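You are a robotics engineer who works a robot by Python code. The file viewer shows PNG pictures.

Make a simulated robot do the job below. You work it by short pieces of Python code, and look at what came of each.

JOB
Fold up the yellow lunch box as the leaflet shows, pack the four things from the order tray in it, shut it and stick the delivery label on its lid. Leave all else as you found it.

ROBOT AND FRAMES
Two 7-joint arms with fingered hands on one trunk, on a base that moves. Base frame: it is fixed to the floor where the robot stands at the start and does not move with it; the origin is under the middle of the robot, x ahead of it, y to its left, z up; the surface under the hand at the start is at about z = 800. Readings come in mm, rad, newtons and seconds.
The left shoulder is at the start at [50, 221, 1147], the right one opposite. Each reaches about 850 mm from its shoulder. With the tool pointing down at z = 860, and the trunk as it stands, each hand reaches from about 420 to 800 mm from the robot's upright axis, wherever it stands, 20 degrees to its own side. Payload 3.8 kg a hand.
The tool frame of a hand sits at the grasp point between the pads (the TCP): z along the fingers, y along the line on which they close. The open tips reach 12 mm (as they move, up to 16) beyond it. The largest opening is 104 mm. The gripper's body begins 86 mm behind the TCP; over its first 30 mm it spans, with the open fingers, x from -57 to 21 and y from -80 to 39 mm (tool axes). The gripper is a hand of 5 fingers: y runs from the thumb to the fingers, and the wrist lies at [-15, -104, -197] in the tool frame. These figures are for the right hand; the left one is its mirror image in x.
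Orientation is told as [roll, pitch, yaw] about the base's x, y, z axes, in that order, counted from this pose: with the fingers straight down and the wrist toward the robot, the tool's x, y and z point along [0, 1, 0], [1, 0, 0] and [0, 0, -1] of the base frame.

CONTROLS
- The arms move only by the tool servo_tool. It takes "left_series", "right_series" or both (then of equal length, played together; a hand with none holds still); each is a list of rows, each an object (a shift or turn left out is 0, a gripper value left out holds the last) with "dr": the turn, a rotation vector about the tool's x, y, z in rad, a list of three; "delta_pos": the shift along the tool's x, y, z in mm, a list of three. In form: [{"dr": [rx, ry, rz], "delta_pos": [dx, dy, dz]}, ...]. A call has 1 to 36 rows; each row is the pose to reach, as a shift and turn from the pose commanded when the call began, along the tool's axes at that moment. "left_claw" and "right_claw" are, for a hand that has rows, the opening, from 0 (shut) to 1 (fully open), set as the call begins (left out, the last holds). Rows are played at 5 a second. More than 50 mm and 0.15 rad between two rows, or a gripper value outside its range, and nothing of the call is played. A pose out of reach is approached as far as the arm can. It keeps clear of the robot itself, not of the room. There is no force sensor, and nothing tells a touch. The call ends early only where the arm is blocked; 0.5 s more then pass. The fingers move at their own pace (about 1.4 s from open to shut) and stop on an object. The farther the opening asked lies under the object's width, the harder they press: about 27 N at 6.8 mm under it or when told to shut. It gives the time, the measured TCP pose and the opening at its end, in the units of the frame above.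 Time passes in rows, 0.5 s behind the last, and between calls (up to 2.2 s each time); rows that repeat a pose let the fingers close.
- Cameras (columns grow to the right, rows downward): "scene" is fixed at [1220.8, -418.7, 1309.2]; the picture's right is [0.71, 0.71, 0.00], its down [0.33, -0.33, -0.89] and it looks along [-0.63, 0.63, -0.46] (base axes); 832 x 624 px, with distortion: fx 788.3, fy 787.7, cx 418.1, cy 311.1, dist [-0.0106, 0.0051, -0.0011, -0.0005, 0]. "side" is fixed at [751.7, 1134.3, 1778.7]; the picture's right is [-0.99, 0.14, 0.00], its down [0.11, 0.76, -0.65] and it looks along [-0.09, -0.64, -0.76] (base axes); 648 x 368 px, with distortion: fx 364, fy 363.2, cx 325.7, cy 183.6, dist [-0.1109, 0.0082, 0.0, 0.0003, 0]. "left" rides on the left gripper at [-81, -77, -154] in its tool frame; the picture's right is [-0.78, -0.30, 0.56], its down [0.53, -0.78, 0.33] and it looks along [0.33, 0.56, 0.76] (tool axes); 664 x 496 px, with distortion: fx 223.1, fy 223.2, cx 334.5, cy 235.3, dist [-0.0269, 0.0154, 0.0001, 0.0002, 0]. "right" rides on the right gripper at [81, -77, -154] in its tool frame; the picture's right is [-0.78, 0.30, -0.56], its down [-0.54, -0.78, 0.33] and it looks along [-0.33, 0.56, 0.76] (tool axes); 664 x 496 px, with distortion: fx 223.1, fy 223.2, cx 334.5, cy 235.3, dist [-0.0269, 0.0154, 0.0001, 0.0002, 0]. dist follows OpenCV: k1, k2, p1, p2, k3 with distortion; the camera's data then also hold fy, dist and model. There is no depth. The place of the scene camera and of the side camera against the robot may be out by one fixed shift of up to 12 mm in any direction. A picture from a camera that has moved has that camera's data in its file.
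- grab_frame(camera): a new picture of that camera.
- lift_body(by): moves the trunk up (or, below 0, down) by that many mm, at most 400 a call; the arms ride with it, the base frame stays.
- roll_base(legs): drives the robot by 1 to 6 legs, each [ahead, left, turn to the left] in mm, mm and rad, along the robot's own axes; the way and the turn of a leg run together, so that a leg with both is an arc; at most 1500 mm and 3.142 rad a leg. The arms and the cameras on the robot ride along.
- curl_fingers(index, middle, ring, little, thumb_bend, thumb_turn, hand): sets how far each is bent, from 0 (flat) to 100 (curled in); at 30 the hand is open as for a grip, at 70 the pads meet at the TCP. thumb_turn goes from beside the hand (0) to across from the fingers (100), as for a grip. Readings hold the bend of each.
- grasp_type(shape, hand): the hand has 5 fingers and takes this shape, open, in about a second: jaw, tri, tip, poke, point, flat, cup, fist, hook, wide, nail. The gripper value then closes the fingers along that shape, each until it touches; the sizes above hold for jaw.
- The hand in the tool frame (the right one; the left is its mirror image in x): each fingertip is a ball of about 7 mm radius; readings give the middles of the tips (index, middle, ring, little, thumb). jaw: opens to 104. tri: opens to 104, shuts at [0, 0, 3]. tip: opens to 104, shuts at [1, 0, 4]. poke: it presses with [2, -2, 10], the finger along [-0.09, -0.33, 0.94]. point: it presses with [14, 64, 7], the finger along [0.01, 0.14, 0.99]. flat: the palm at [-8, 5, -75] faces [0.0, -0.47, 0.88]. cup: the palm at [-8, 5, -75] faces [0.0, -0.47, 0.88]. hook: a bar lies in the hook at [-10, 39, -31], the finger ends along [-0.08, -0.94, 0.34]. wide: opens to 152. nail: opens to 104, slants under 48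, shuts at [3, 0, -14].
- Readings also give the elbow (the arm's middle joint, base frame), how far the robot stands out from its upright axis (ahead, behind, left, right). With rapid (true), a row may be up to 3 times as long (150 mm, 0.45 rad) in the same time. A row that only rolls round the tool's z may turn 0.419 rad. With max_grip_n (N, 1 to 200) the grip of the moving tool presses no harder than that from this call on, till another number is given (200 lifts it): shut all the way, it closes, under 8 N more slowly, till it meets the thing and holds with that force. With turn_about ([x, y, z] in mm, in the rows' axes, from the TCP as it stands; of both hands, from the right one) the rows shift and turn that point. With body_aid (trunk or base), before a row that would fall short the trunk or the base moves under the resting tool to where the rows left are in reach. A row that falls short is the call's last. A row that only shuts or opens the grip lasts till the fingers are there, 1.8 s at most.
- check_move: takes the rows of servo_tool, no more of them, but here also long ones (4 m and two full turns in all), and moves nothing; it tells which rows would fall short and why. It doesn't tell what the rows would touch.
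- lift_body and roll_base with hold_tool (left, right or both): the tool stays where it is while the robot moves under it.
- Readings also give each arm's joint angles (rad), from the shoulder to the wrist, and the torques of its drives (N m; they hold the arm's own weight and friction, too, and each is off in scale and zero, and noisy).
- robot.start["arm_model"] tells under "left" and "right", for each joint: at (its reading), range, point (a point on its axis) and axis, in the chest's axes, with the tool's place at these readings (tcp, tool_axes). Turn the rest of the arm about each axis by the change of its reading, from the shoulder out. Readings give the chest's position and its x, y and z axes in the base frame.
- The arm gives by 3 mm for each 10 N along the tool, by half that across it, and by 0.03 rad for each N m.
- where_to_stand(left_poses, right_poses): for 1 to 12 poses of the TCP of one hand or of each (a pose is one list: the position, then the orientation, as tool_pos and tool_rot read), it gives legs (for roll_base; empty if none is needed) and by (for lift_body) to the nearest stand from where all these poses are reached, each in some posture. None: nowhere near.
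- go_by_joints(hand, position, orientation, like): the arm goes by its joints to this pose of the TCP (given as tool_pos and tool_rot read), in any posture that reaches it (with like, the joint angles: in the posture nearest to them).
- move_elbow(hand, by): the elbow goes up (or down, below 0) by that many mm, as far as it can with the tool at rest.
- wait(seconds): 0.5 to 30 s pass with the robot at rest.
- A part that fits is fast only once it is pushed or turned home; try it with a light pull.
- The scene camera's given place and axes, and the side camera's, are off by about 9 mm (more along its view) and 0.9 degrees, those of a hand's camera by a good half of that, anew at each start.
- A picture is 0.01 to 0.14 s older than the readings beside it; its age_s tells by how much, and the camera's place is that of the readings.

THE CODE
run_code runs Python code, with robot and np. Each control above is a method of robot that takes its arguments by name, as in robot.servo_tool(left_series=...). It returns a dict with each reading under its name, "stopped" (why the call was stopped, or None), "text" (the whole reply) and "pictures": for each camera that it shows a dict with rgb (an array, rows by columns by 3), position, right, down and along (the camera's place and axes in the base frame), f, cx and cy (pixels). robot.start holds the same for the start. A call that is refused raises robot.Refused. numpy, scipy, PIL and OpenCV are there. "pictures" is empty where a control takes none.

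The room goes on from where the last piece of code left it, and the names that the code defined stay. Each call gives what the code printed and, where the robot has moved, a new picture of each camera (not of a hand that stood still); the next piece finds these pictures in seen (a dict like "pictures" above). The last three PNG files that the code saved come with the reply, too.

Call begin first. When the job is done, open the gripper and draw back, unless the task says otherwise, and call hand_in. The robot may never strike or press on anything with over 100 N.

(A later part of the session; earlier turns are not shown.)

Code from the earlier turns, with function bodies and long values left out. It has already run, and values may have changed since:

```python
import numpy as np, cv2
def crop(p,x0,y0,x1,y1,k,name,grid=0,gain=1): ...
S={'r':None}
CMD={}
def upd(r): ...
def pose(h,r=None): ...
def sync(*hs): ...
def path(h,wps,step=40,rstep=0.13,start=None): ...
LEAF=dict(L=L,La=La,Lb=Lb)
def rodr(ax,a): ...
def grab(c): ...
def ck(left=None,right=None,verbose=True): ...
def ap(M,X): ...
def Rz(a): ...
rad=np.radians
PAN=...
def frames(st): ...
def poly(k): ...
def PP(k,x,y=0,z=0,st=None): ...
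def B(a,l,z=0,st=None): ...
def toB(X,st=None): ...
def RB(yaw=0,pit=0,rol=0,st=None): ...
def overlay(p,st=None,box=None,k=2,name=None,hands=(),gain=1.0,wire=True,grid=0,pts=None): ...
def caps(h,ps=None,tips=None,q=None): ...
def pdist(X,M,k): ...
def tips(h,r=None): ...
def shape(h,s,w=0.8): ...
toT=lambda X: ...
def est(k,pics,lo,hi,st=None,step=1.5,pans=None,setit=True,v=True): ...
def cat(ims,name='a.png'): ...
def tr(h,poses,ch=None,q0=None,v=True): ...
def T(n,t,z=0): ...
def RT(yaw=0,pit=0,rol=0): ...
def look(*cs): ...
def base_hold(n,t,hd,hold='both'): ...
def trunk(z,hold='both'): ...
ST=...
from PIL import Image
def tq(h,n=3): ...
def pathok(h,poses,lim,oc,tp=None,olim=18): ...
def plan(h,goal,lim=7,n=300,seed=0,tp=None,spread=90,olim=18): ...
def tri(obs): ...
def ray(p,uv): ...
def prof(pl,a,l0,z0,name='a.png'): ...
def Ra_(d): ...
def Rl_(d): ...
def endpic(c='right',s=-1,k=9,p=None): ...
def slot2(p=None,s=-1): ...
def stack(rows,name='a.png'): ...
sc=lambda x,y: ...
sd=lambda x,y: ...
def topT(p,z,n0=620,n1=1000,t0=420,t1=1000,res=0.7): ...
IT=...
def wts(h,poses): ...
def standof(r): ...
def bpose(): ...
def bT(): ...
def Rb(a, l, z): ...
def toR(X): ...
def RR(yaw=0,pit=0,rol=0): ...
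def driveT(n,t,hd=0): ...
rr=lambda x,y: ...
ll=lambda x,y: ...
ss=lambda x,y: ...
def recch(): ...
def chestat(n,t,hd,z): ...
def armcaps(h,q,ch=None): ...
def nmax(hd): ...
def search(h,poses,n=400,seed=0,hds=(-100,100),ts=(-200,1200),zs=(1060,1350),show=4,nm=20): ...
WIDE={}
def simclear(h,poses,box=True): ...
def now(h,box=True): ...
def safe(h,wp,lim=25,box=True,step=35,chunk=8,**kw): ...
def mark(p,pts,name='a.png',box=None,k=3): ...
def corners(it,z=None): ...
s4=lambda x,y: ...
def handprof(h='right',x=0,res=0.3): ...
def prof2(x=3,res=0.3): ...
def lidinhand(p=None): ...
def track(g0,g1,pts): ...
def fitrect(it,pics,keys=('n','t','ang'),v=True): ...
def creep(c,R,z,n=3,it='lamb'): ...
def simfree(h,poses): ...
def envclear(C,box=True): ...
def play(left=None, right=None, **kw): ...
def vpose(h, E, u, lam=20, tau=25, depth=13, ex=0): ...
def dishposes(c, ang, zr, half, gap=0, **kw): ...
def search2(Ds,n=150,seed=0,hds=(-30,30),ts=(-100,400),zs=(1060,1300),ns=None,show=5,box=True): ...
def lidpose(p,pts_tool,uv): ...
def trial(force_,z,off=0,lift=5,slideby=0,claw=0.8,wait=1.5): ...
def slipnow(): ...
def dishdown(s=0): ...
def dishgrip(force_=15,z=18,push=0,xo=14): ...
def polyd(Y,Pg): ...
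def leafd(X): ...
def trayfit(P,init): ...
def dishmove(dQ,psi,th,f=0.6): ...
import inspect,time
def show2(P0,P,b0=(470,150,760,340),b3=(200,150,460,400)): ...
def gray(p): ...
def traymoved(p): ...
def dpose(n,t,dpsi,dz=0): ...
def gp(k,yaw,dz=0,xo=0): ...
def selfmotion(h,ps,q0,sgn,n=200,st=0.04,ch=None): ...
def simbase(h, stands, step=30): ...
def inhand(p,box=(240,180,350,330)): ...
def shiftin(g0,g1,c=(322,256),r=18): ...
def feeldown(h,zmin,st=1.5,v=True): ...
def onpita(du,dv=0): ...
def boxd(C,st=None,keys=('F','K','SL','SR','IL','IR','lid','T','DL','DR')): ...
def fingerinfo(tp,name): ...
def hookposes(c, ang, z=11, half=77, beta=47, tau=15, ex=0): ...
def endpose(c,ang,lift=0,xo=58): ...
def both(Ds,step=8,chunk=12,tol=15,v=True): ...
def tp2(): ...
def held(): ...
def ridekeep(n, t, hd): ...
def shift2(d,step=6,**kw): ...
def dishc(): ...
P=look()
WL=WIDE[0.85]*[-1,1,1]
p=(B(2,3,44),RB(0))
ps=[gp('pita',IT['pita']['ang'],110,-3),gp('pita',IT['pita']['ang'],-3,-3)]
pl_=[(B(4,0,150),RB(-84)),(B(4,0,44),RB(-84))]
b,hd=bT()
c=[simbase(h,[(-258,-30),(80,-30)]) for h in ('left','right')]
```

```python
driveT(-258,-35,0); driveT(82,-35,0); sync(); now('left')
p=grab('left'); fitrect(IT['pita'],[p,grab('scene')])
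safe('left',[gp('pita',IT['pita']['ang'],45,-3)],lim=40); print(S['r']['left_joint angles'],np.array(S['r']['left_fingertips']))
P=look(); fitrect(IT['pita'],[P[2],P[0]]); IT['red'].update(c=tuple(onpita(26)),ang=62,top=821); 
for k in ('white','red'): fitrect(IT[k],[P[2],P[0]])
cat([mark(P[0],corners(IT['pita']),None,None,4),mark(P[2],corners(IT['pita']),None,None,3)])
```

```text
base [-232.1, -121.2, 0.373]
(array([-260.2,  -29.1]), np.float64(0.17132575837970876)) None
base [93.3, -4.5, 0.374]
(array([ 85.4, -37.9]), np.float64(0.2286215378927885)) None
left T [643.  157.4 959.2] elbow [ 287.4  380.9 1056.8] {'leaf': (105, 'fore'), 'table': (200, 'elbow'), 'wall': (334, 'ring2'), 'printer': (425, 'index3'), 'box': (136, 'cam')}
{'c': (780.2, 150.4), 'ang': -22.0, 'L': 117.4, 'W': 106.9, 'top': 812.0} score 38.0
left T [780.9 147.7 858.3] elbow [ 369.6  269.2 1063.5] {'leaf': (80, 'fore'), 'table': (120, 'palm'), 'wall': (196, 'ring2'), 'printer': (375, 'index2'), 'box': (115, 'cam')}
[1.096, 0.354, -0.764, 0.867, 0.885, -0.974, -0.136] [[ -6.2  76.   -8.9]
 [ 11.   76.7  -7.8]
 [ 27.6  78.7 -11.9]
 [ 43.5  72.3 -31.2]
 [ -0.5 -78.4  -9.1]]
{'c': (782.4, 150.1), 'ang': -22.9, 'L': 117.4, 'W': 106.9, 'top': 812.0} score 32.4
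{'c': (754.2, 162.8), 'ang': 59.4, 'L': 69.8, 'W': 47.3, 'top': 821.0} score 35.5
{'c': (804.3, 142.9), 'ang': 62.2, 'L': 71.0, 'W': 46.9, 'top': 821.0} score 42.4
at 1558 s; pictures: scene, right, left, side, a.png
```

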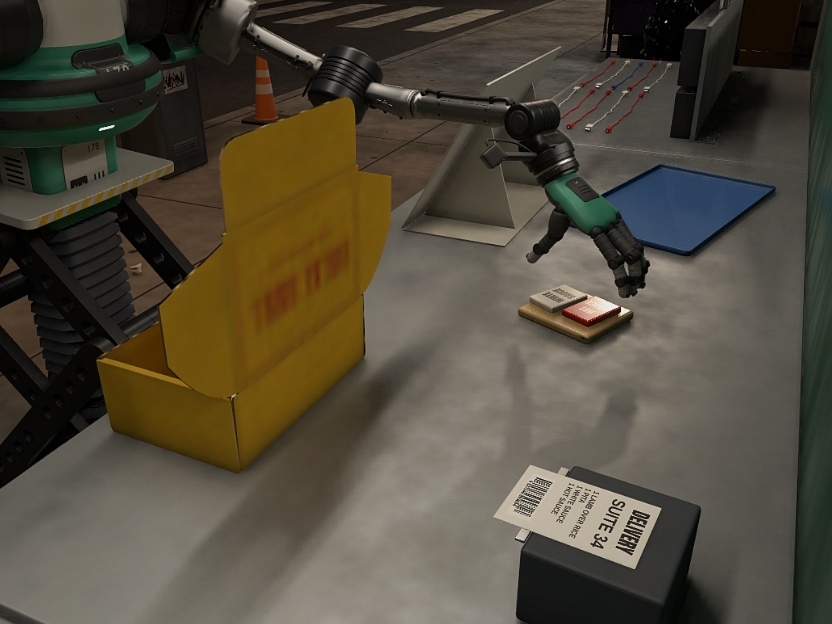

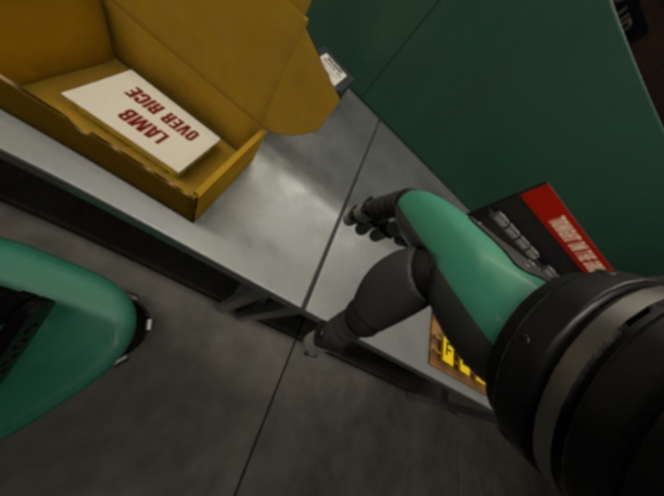

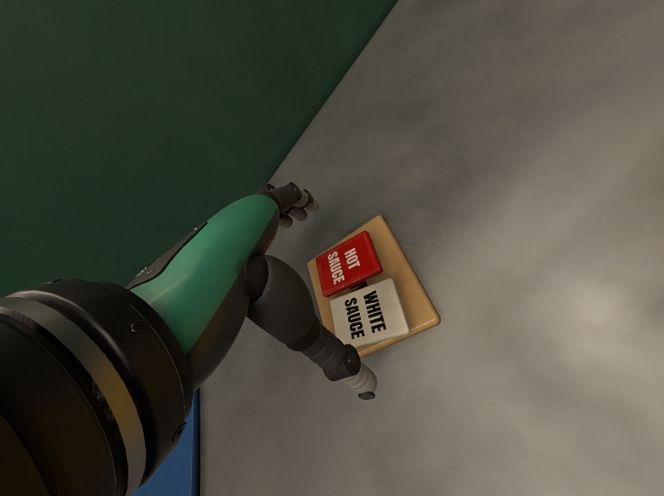

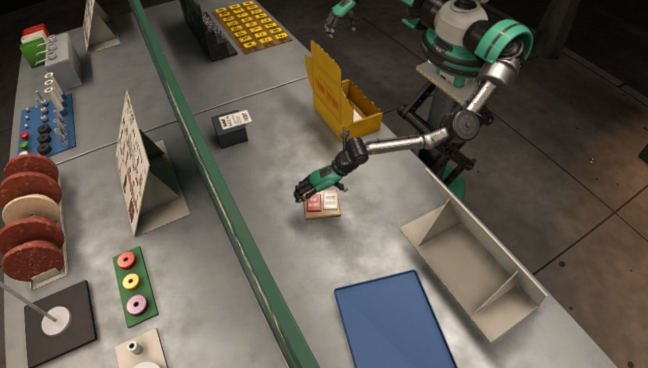

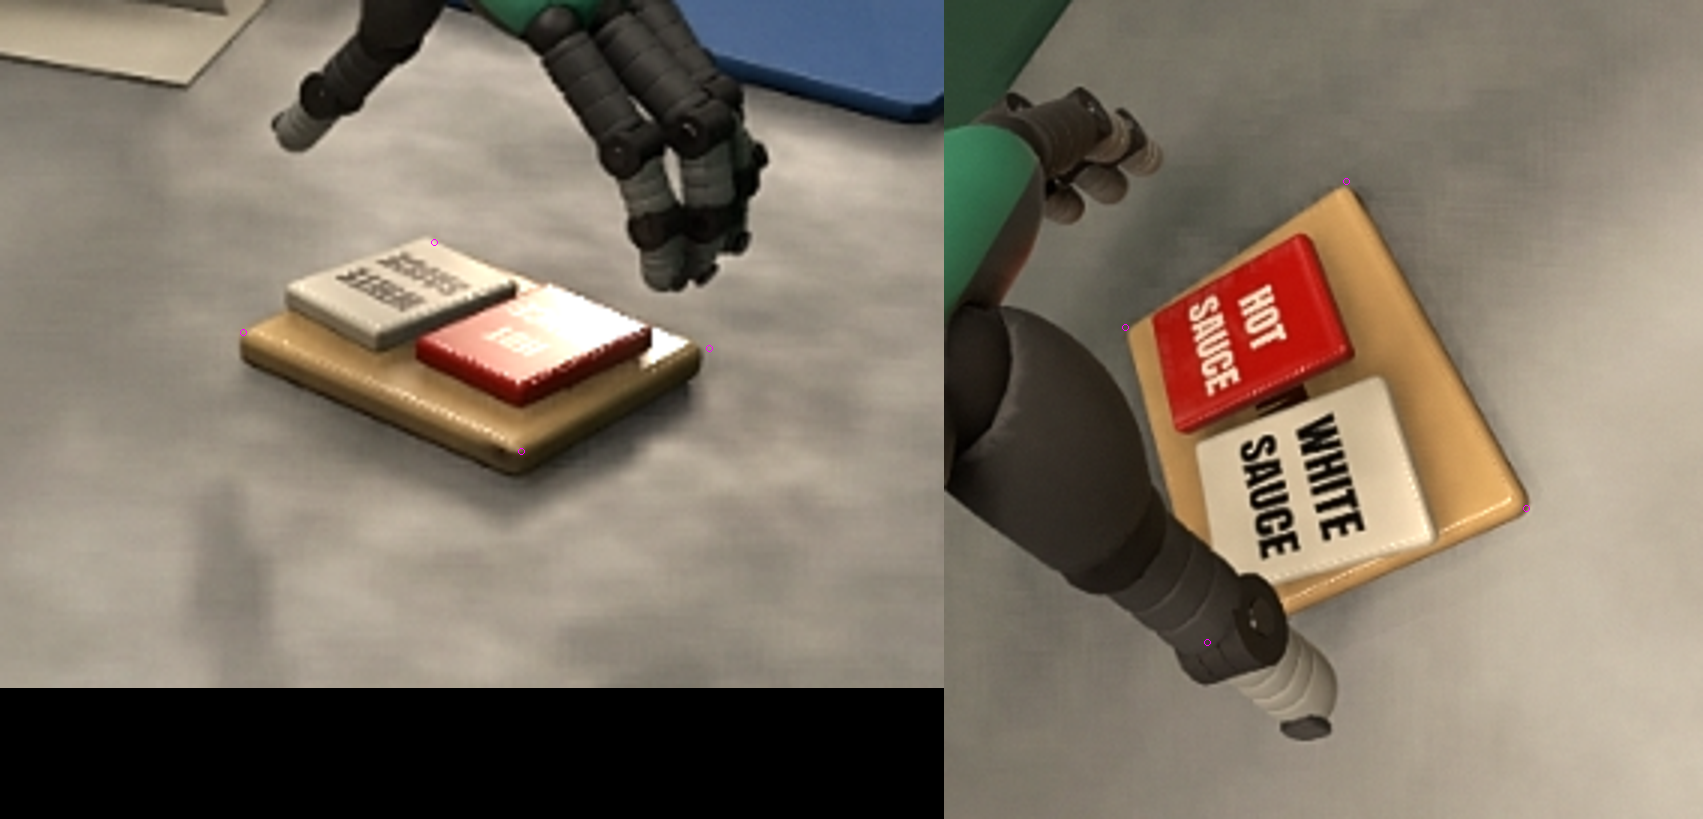

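```python
play(left=[CMD['left']]*2,lc=0.86,quiet=True)
g=gp('pita',IT['pita']['ang'],0,-3); Rg=g[1]@rodr(np.array([1.,0,0]),rad(-0.8))
play(left=path('left',[(g[0]+[0,0,10],Rg,10),(g[0]-[0,0,3],Rg,4)]),quiet=True); print(pose('left')[0],np.array(S['r']['left_fingertips']))
for z in (808,806.5,805):
    play(left=[(np.r_[g[0][:2],z],Rg)]*2,quiet=True); print(z,pose('left')[0][2],tips('left')[:,2].round(1))
    if tips('left')[[0,1,4],2].min()<809.8: break
pg=CMD['left'][0]
play(left=[(pg,Rg)]*6,lc=0.0,max_grip_n=12,quiet=True,tol=15); print(pose('left')[0],np.array(S['r']['left_fingertips']),tips('left')[:,2].round(1))
P0=look()
play(left=path('left',[(pg+[0,0,10],Rg)],2.5),quiet=True,tol=15); print(pose('left')[0],np.array(S['r']['left_fingertips']))
P=look(); print(shiftin(inhand(P0[2]),inhand(P[2]),(365,285),22))
cat([crop(P0[0],490,240,660,360,5,None,gain=1.2),crop(P[0],490,240,660,360,5,None,gain=1.2)],'a.png');cat([crop(P0[2],260,170,460,400,3.5,None,gain=1.2),crop(P[2],260,170,460,400,3.5,None,gain=1.2)],'b.png')
```

```text
[674.4 419.8 808.2] [[ -6.6  71.5  -5.5]
 [ 11.6  71.9  -3.6]
 [ 26.2  73.6  -8. ]
 [ 43.4  68.3 -28.2]
 [  0.  -73.6  -6.3]]
808 807.4 [813.8 811.9 816.4 836.5 812.7]
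806.5 806.4 [812.8 810.9 815.4 835.5 811.7]
805 804.5 [810.9 809.  813.5 833.6 809.8]
[675.9 420.7 808.8] [[ -5.7  64.8  -0.8]
 [ 10.7  64.1   2. ]
 [ 28.1  63.9  -2.2]
 [ 43.8  57.4 -18.7]
 [ -1.3 -65.7  -1.7]] [810.7 808.  812.2 828.7 809.3]
[676.2 421.2 813. ] [[ -5.4  62.8   0.3]
 [ 10.4  62.    2.5]
 [ 28.4  61.3  -1.3]
 [ 42.   54.7 -18. ]
 [  0.4 -67.5  -3.1]]
(np.float64(1.25), np.float64(1.75), 0.99)
at 1570 s; pictures: scene, left, side, a.png, b.png
```

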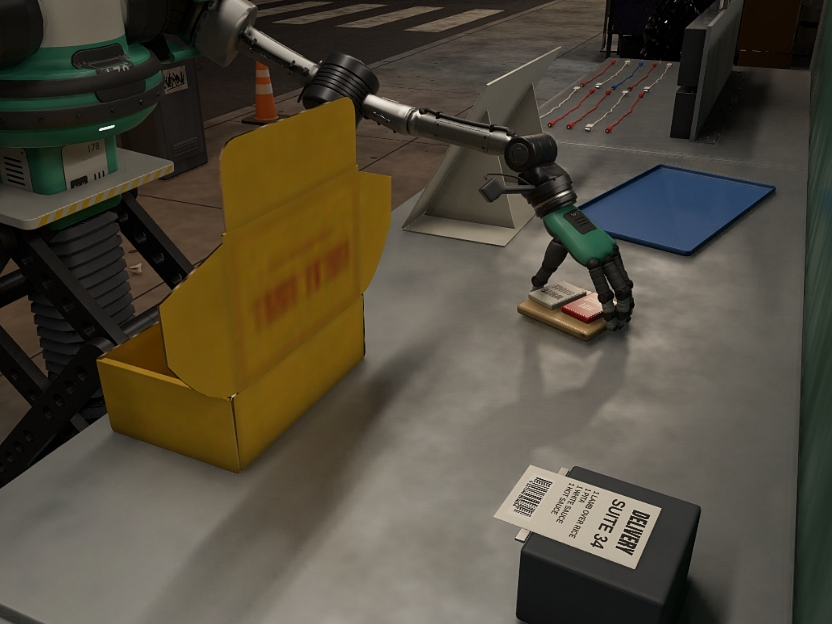

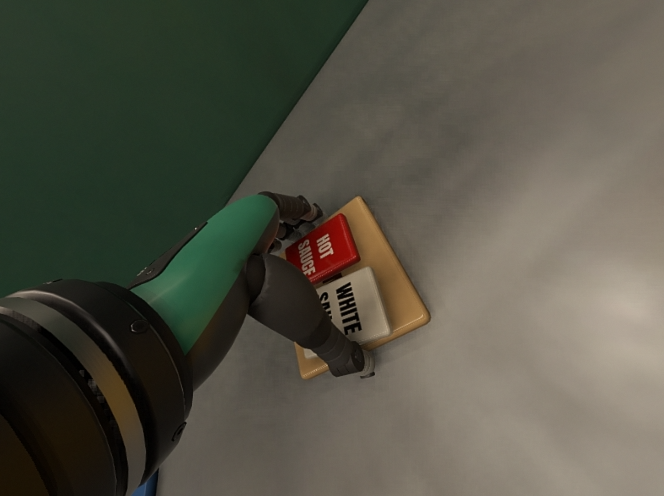

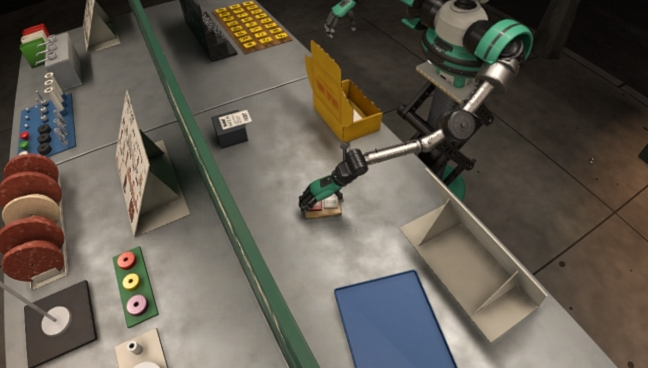

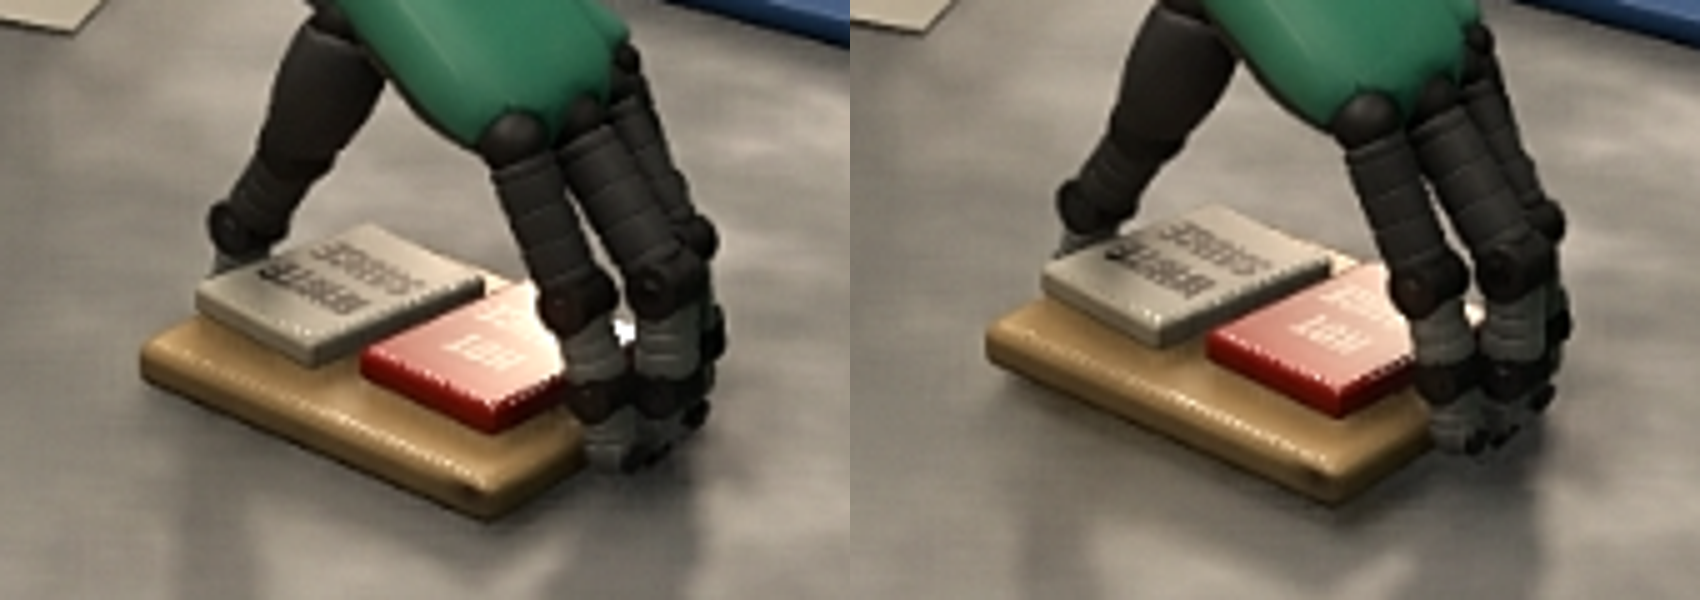

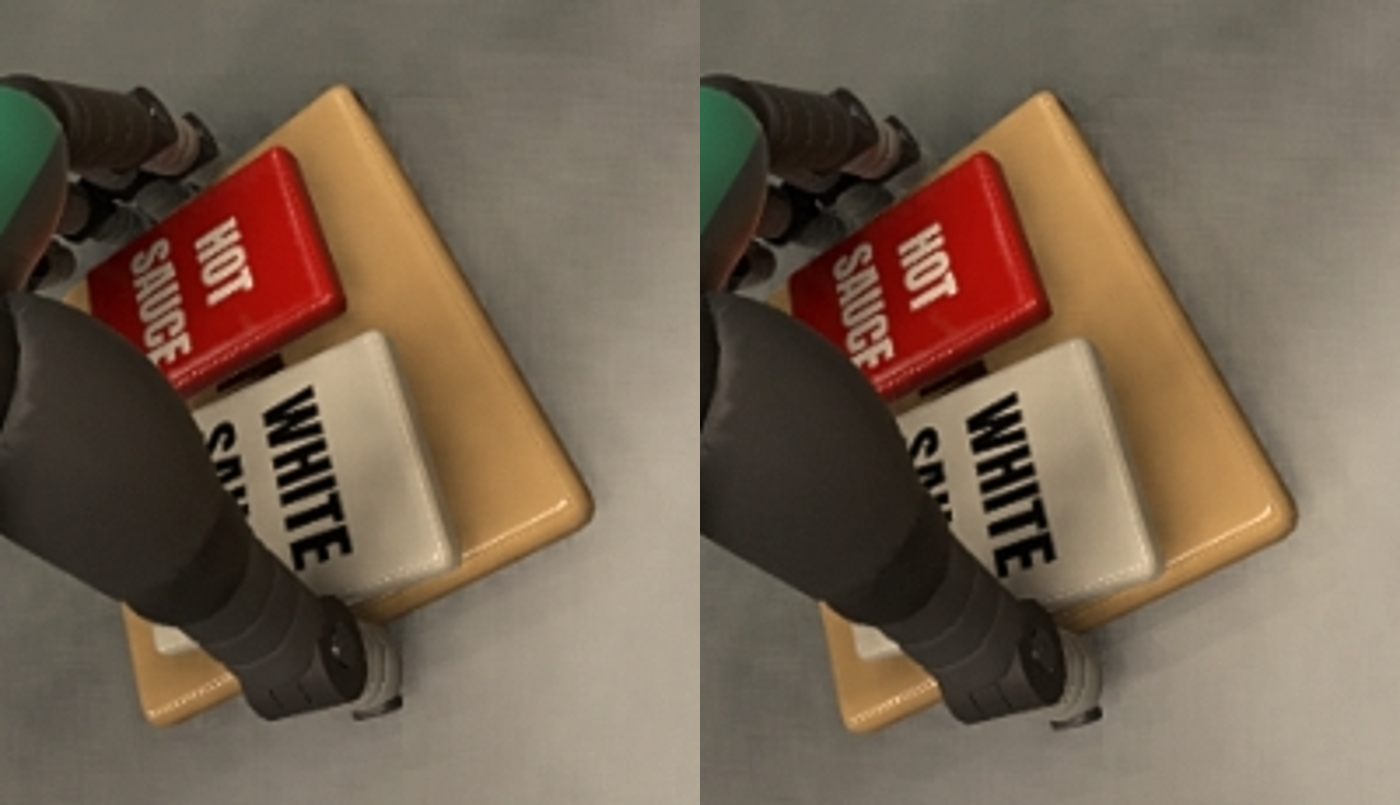

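```python
gS=inhand(P[2])
def sl_(): r=shiftin(gS,inhand(grab('left')),(365,285),22); print('slip',[float(v) for v in r],np.array(S['r']['left_fingertips'])[:,1],pose('left')[0][2]); return r
play(left=path('left',[(pg+[0,0,18],Rg)],3),quiet=True,tol=15); sl_()
upd(robot.wait(seconds=3)); sl_()
play(left=[(pg+[0,0,26],Rg),(pg+[0,0,18],Rg)]*3,quiet=True,tol=15); r=sl_()
if max(abs(r[0]),abs(r[1]))<2.5:
    driveT(-170,-38,0); sync(); sl_(); now('left')
```

```text
slip [0.25, 0.5, 0.99] [ 62.8  61.3  61.2  54.7 -68.9] 823.3
slip [0.25, 0.0, 1.0] [ 62.6  61.3  61.2  54.7 -68.9] 822.8
slip [-0.25, 0.25, 0.99] [ 62.6  61.3  61.2  54.7 -68.9] 822.8
base [-146.7, -94.0, 0.373]
(array([-170.8,  -34.6]), np.float64(0.17132575837970876)) None
slip [-0.5, 0.5, 0.97] [ 62.6  61.3  61.2  54.7 -68.9] 825.4
left T [523.8 147.8 825.4] elbow [ 111.4  258.7 1055.5] {'leaf': (119, 'wristj'), 'table': (88, 'palm'), 'wall': (469, 'ring2'), 'printer': (476, 'index2'), 'box': (132, 'palm')}
at 1581 s; pictures: scene, right, left, side
```

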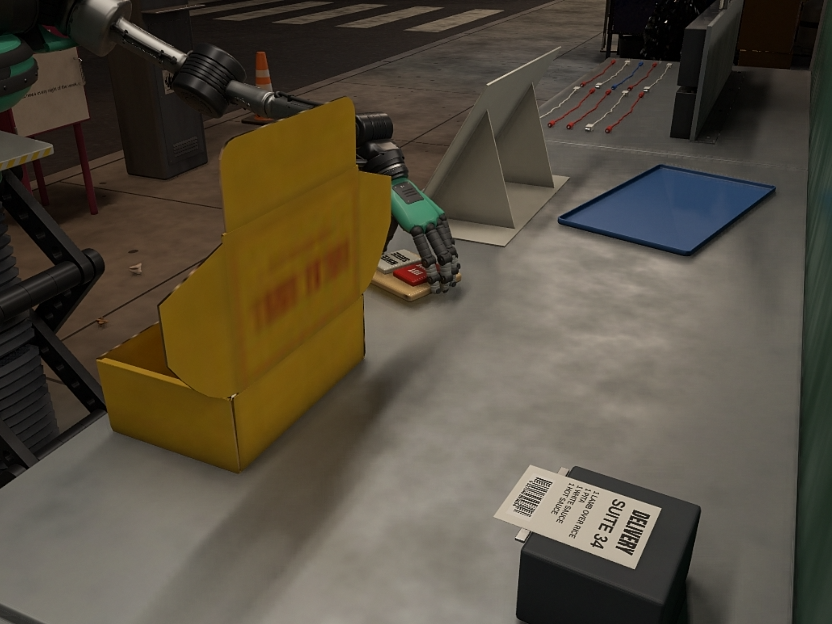

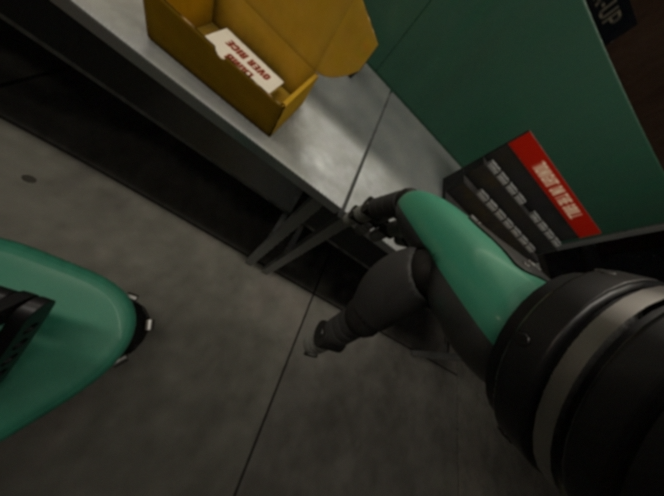

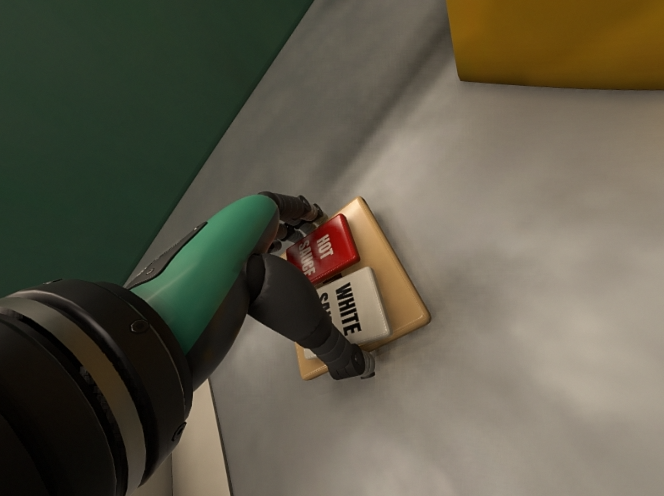

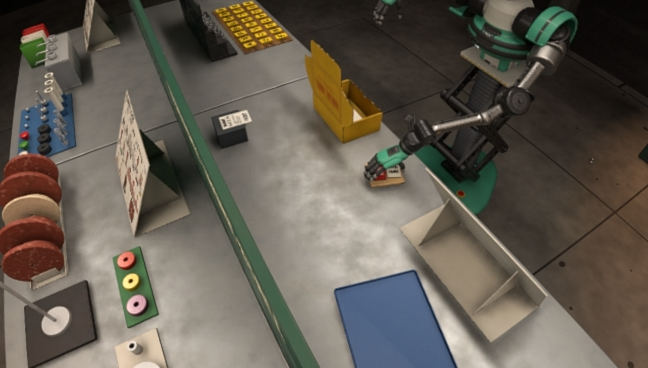

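```python
base_hold(-85,-36,21.2,'left'); sl_()
Rp=RB(-85)@rodr(np.array([1.,0,0]),rad(-0.8))
w=[(T(490,110,28),RT(-55)@rodr(np.array([1.,0,0]),rad(-0.8)),10),(B(-8,270,30),Rp,10),(B(-8,270,118),Rp,8)]
s=path('left',w,10,0.05); print(len(s),simclear('left',s)); assert ck(left=s[:36])
for i in range(0,len(s),12): play(left=s[i:i+12],quiet=True,tol=15)
r=sl_(); now('left'); assert max(abs(r[0]),abs(r[1]))<3
b,hd=bT(); d=toT(B(-8,0,0))[:2]-toT(pose('left')[0])[:2]; c=[simbase(h,[b+d],10) for h in ('left','right')]; print(c); assert min(v[0] for x in c for v in x.values())>14
driveT(*(b+d),0); sync(); sl_(); print(toB(pose('left')[0]))
P=look(); cat([overlay(P[2],ST,[200,50,600,450],2.2),overlay(P[0],ST,[60,100,400,480],2.2)])
```

```text
base [-89.7 -36.6] 20.97025530178813 
slip [-0.25, 0.25, 0.97] [ 62.6  61.3  61.2  54.7 -67.9] 821.9
35 (np.float64(0.0), {'leaf': (107, 'wristj'), 'table': (85, 'palm'), 'wall': (469, 'ring2'), 'printer': (447, 'little3'), 'box': (51, 'little2')})
slip [-0.5, 0.5, 0.97] [ 62.6  61.3  61.2  54.7 -67.9] 918.2
left T [482.4  77.7 918.2] elbow [ 187.3  301.4 1062.5] {'leaf': (130, 'wristj'), 'table': (181, 'palm'), 'wall': (516, 'wristj'), 'printer': (449, 'little3'), 'box': (49, 'little2')}
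[{'leaf': (139, 'wristj'), 'table': (181, 'palm'), 'wall': (516, 'wristj'), 'printer': (355, 'little3'), 'box': (19, 'middle3')}, {'leaf': (727, 'shoulder'), 'table': (331, 'palm'), 'wall': (833, 'middle2'), 'printer': (663, 'middle2'), 'box': (258, 'index3')}]
base [19.7, -322.5, 0.37]
(array([ -98.3, -307.8]), np.float64(-0.0005615801595411085)) None
slip [-0.5, 0.5, 0.97] [ 62.6  61.3  61.2  54.7 -67.9] 918.4
[ -8.1   3.5 118.4]
at 1600 s; pictures: scene, right, left, side, a.png
```

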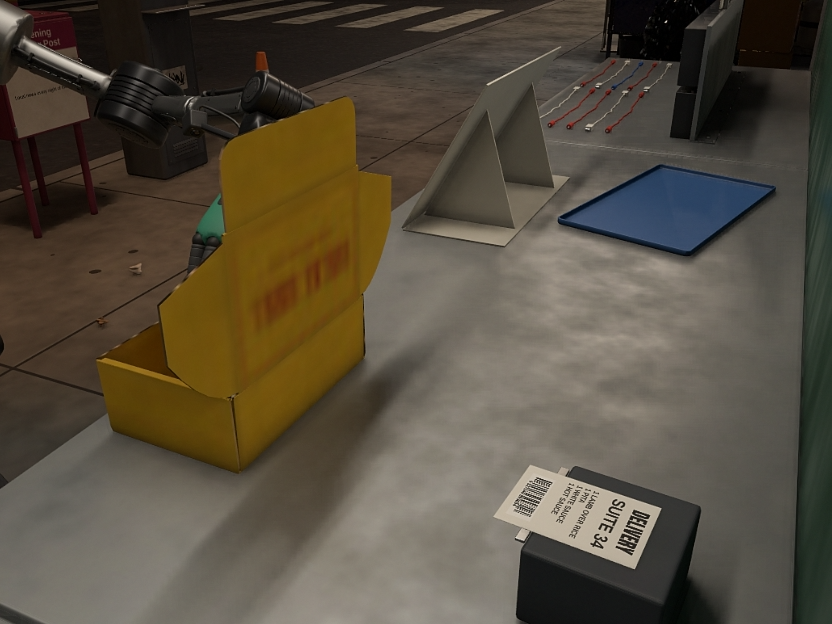

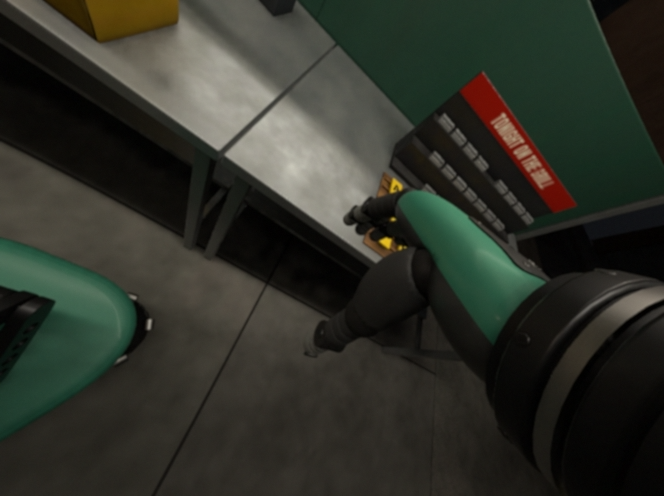

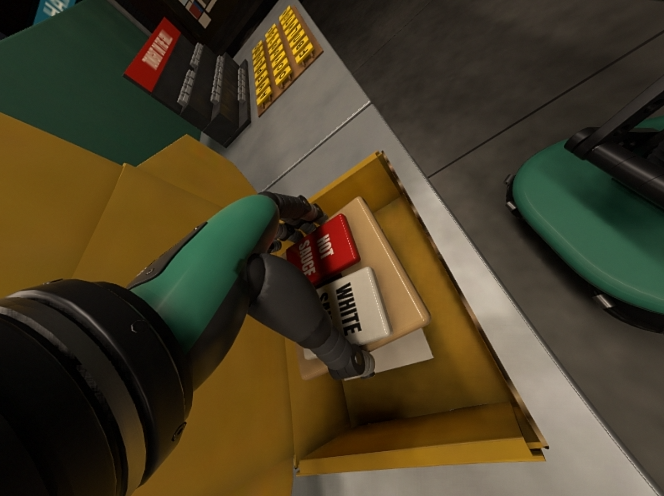

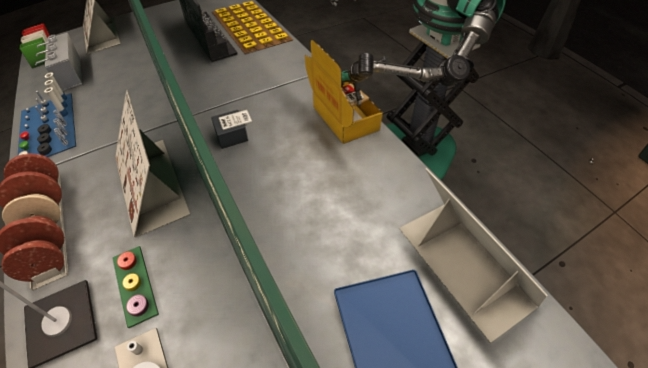

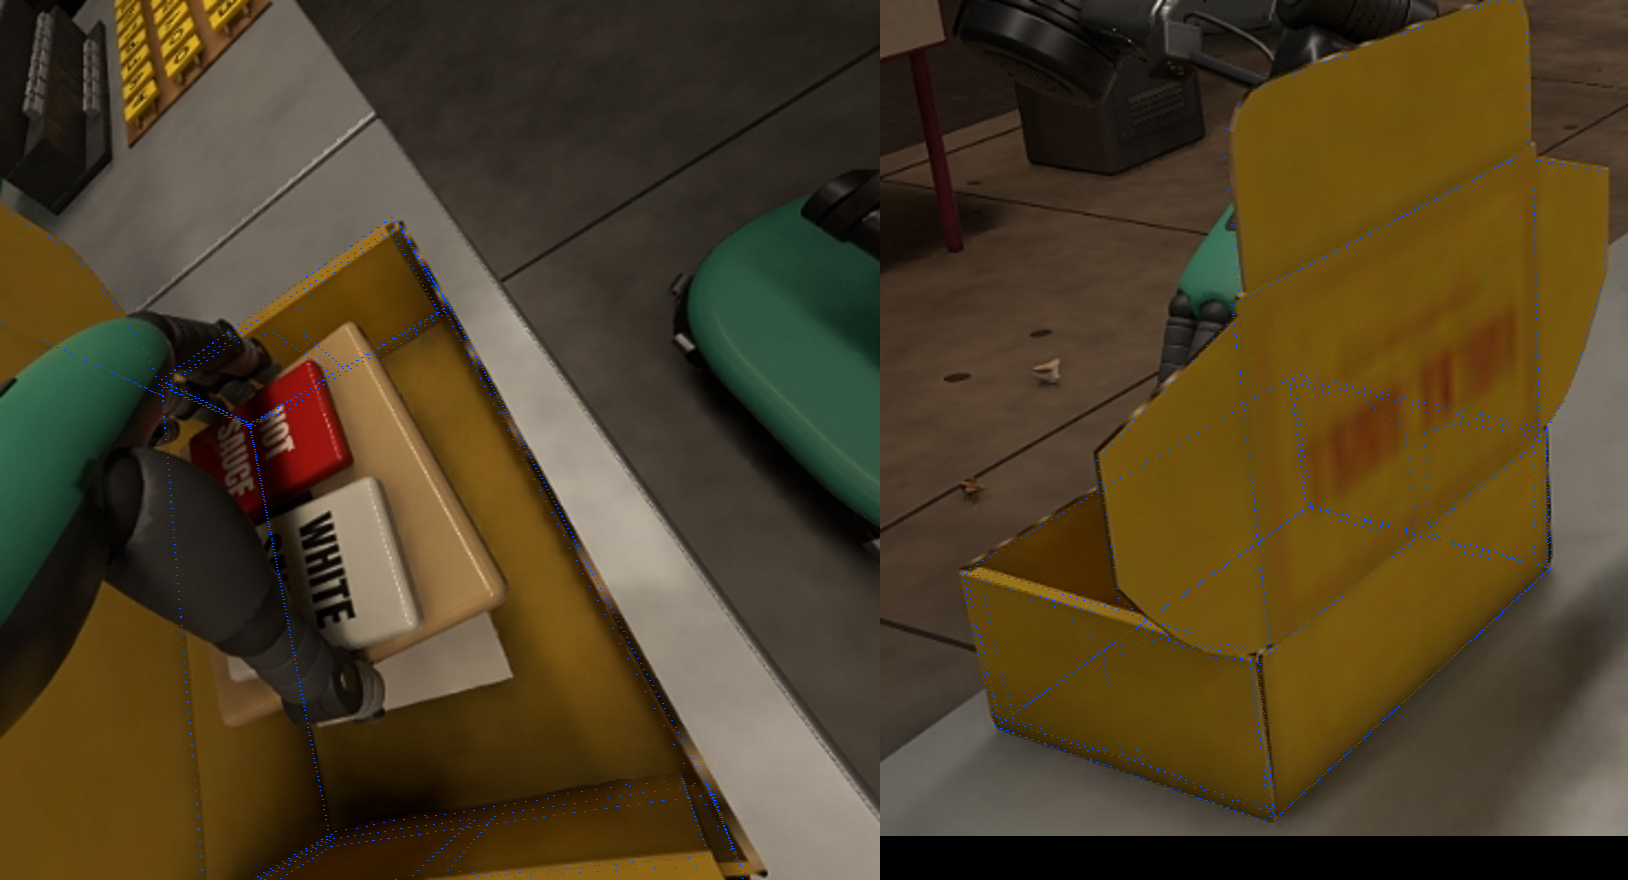

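```python
s=path('left',[(B(5,-1,100),Rp,8),(B(6,-1,55),Rp,6),(B(6,-1,43),Rp,3)]); print(simclear('left',s)); assert ck(left=s)
play(left=s,quiet=True,tol=15); play(left=[CMD['left']],quiet=True,tol=15); print(toB(pose('left')[0]),toB(tips('left'))[:,2]); sl_()
z=toB(pose('left')[0])[2]
if z>42.8: play(left=[(B(6,-1,41.5),Rp)]*2,quiet=True,tol=15); print(toB(pose('left')[0])); sl_()
play(left=[CMD['left']]*3,lc=0.87,max_grip_n=200,quiet=True,tol=15)
play(left=path('left',[(B(5,-1,62),Rp,5),(B(-5,0,125),Rp,15),(B(-40,40,190),Rp,25)]),quiet=True); sync()
P=look(); cat([overlay(P[2],ST,[250,100,600,450],3)])
```

```text
(np.float64(0.0), {'leaf': (380, 'wristj'), 'table': (105, 'palm'), 'wall': (513, 'wristj'), 'printer': (336, 'little2'), 'box': (17, 'wristj')})
[ 4.  -2.4 43.1] [43.7 40.3 43.9 61.8 45.4]
slip [-0.5, 0.5, 0.96] [ 62.6  61.3  61.2  54.7 -67.9] 843.1
[ 4.1 -2.6 43. ]
slip [-0.5, 0.5, 0.96] [ 62.6  61.3  61.2  54.7 -67.9] 843.0
at 1613 s; pictures: scene, left, side, a.png
```

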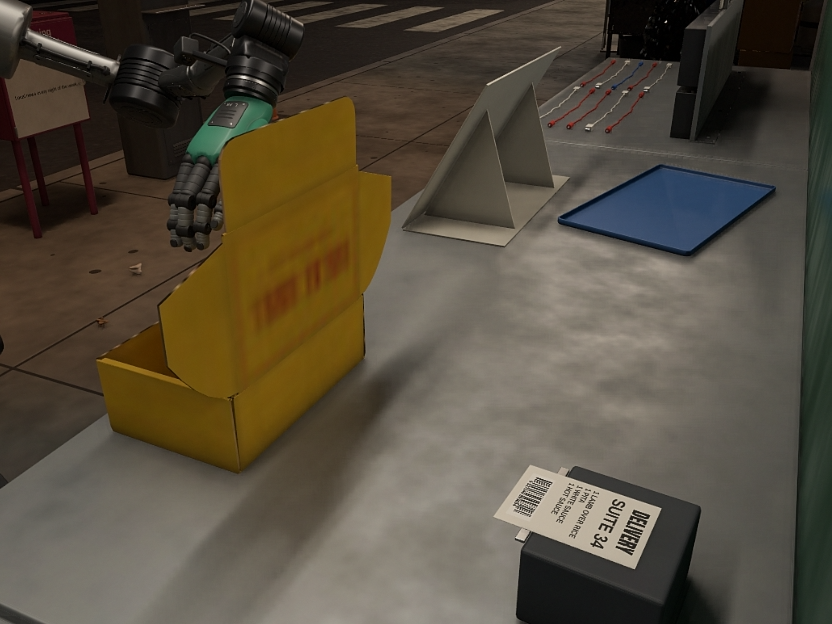

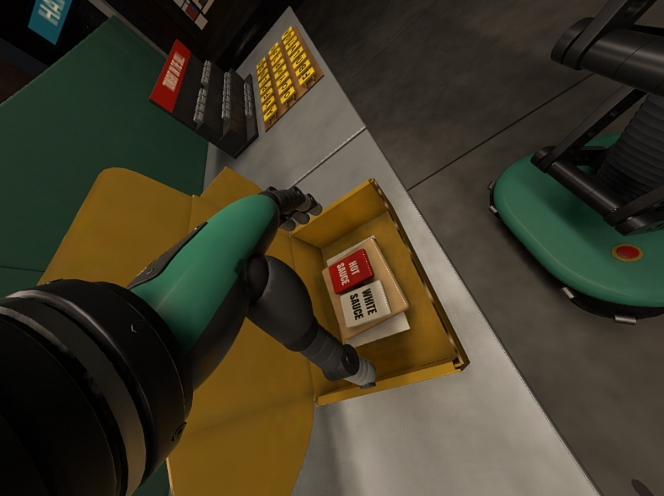

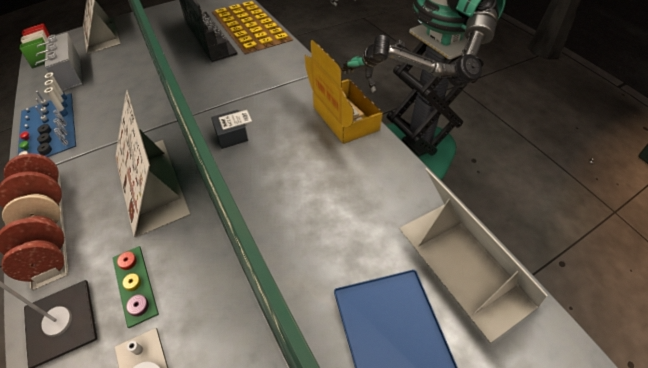

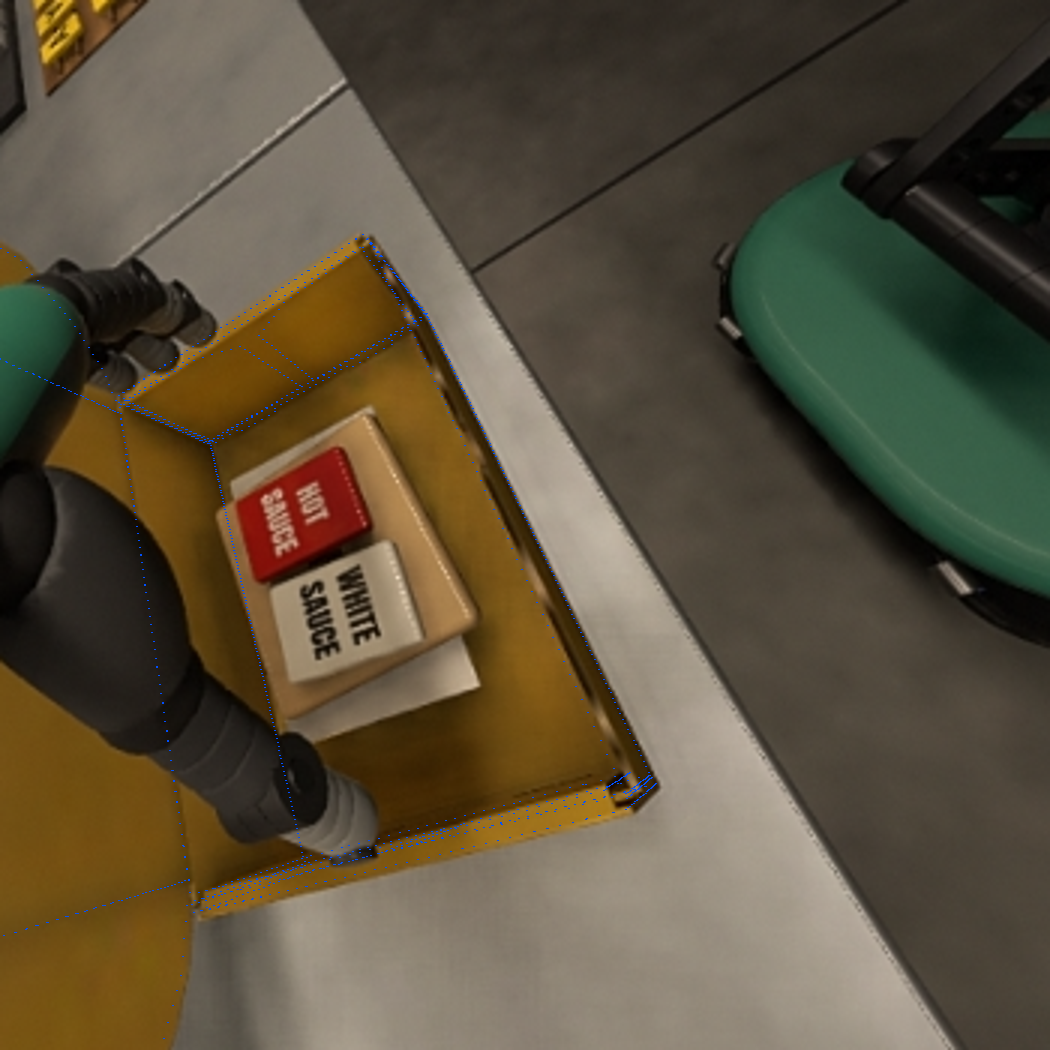

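```python
for k in ('lid','DL','DR','T','F','K'): print(k,PAN[k])
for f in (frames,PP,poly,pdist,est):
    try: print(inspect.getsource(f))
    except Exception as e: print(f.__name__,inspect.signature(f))
M=frames(ST)
for k in ('lid','DL','DR','T','F'): print(k,np.round([toB(ap(M[k],p)) for p in poly(k)]).tolist()); print(Rz(rad(-ST['yaw']))@M[k][:3,:3])
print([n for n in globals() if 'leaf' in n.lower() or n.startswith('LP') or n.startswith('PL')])
import os; print(sorted(os.listdir('.'))[:80])
```

```text
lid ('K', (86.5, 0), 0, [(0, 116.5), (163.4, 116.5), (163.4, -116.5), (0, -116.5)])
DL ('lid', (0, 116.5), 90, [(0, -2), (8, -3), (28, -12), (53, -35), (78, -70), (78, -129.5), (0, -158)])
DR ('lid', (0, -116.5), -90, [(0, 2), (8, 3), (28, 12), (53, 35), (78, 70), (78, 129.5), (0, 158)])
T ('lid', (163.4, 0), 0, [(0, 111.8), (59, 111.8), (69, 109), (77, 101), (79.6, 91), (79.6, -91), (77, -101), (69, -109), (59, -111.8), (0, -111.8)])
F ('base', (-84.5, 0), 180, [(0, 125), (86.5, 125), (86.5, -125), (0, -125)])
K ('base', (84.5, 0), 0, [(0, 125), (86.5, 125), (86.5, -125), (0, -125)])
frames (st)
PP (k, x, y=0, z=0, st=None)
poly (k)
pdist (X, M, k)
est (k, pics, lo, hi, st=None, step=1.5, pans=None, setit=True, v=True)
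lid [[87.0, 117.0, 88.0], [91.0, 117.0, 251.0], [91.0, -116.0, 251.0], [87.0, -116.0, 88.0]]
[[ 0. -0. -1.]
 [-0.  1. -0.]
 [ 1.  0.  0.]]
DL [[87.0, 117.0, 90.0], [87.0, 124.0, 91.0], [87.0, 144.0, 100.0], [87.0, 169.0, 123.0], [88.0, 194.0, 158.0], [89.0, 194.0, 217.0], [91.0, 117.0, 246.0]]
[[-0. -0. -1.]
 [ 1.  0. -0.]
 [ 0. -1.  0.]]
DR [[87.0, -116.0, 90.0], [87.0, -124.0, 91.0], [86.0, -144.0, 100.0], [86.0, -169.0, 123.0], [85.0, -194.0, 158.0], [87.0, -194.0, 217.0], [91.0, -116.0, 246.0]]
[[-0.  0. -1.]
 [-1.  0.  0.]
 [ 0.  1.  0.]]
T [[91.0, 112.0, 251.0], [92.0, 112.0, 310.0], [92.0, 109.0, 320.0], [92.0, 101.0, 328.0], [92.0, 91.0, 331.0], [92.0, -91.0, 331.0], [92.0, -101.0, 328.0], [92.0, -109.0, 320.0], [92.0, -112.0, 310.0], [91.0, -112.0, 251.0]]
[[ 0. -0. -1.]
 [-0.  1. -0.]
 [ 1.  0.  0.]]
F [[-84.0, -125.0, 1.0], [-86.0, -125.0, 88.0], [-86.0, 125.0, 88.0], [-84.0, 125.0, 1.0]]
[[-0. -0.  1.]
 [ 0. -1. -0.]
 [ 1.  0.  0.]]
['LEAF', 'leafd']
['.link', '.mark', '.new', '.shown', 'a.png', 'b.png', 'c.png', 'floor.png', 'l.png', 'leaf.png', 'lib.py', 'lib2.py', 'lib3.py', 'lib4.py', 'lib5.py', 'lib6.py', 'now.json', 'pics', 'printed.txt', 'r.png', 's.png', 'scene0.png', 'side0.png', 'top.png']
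at 1613 s; pictures: none, as the robot has not moved
```

View leaf.png

```text
The path leaf.png is not an absolute path, it should start with `/`. Maybe you meant /leaf.png?
```

```python
print(os.getcwd()); im=Image.open('leaf.png'); print(im.size); im.save('a.png'); print(type(LEAF))
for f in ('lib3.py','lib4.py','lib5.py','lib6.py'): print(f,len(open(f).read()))
src=open('lib3.py').read()+open('lib4.py').read()+open('lib5.py').read()+open('lib6.py').read()+open('lib2.py').read()
import re
for n in ('frames','PP','poly','pdist','est','caps','clear','audit','tipat','overlay','refine'):
    m=list(re.finditer(r'^def %s\(.*?(?=^def |^[A-Za-z_]|\Z)'%n,src,re.S|re.M)); print(m[-1].group(0) if m else n+' -')
```

```text
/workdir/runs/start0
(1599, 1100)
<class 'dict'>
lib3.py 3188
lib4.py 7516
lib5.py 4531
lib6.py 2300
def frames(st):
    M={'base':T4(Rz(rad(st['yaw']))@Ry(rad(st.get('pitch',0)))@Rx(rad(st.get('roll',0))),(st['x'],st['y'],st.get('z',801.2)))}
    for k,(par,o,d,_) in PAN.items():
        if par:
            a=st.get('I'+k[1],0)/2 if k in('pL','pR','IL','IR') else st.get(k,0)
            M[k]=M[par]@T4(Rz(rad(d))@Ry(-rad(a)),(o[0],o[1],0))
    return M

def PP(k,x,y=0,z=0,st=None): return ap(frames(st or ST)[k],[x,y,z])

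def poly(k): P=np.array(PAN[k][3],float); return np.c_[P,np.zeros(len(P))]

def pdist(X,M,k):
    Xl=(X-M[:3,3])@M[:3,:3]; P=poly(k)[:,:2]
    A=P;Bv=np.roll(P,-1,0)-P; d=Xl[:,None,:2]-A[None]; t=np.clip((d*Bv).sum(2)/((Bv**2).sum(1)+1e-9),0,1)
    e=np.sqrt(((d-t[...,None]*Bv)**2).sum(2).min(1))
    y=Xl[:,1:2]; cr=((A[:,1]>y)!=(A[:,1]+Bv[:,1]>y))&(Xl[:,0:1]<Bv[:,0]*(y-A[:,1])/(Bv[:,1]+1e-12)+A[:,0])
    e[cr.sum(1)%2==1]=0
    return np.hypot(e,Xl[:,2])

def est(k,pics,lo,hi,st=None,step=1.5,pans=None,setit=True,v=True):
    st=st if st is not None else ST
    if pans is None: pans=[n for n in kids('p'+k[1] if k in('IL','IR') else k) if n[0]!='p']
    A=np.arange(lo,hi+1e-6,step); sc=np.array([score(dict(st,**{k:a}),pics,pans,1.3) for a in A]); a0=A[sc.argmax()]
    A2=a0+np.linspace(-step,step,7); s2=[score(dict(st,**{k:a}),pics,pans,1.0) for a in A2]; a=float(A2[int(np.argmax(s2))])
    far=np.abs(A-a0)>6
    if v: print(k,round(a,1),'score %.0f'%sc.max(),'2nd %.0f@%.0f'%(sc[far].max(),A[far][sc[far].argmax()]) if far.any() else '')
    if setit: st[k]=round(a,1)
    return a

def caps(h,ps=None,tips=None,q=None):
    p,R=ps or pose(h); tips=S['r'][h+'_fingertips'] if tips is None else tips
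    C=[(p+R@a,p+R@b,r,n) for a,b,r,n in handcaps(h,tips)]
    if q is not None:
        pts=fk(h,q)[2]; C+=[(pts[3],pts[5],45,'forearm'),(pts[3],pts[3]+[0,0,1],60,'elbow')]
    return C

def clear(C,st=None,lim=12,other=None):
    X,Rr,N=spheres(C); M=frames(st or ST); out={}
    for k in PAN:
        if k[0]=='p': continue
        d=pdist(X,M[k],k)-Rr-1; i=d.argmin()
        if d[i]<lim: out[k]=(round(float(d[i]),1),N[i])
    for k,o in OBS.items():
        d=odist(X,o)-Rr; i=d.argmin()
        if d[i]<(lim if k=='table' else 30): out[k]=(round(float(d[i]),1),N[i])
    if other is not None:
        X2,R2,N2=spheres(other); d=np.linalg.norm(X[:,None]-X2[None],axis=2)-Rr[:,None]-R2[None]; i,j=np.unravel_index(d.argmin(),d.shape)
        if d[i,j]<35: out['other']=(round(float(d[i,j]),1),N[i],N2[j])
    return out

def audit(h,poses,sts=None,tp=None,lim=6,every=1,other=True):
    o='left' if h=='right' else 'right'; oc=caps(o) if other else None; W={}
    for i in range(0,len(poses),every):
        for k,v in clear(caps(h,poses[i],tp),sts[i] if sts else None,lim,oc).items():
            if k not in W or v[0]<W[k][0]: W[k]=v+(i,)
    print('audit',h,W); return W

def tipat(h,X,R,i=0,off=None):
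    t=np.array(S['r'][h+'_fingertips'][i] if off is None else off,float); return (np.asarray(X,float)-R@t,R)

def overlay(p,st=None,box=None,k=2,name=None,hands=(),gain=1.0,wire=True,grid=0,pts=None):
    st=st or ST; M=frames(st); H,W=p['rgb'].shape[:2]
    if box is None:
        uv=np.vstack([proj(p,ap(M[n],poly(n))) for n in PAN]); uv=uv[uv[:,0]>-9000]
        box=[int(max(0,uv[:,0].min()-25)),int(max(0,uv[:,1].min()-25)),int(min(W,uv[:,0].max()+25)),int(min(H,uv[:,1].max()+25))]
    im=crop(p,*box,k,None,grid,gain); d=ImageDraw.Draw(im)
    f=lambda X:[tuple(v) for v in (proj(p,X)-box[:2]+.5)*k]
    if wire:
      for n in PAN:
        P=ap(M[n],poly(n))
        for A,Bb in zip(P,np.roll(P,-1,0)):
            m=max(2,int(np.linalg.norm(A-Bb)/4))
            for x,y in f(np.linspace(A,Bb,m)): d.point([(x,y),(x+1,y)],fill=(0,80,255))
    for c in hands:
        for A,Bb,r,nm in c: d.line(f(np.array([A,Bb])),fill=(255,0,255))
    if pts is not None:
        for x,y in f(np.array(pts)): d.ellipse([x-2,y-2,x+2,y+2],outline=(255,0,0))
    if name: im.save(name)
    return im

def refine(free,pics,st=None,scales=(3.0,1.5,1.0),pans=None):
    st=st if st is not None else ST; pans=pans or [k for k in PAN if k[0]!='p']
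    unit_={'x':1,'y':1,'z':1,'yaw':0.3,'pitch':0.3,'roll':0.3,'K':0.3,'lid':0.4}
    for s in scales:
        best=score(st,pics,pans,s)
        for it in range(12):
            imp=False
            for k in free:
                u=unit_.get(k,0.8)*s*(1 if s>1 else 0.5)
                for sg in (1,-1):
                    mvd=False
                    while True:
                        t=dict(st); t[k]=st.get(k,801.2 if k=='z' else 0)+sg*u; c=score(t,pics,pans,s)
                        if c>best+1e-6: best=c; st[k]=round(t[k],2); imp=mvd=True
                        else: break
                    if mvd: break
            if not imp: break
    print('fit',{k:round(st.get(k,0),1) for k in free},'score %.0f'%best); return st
at 1613 s; pictures: a.png
```

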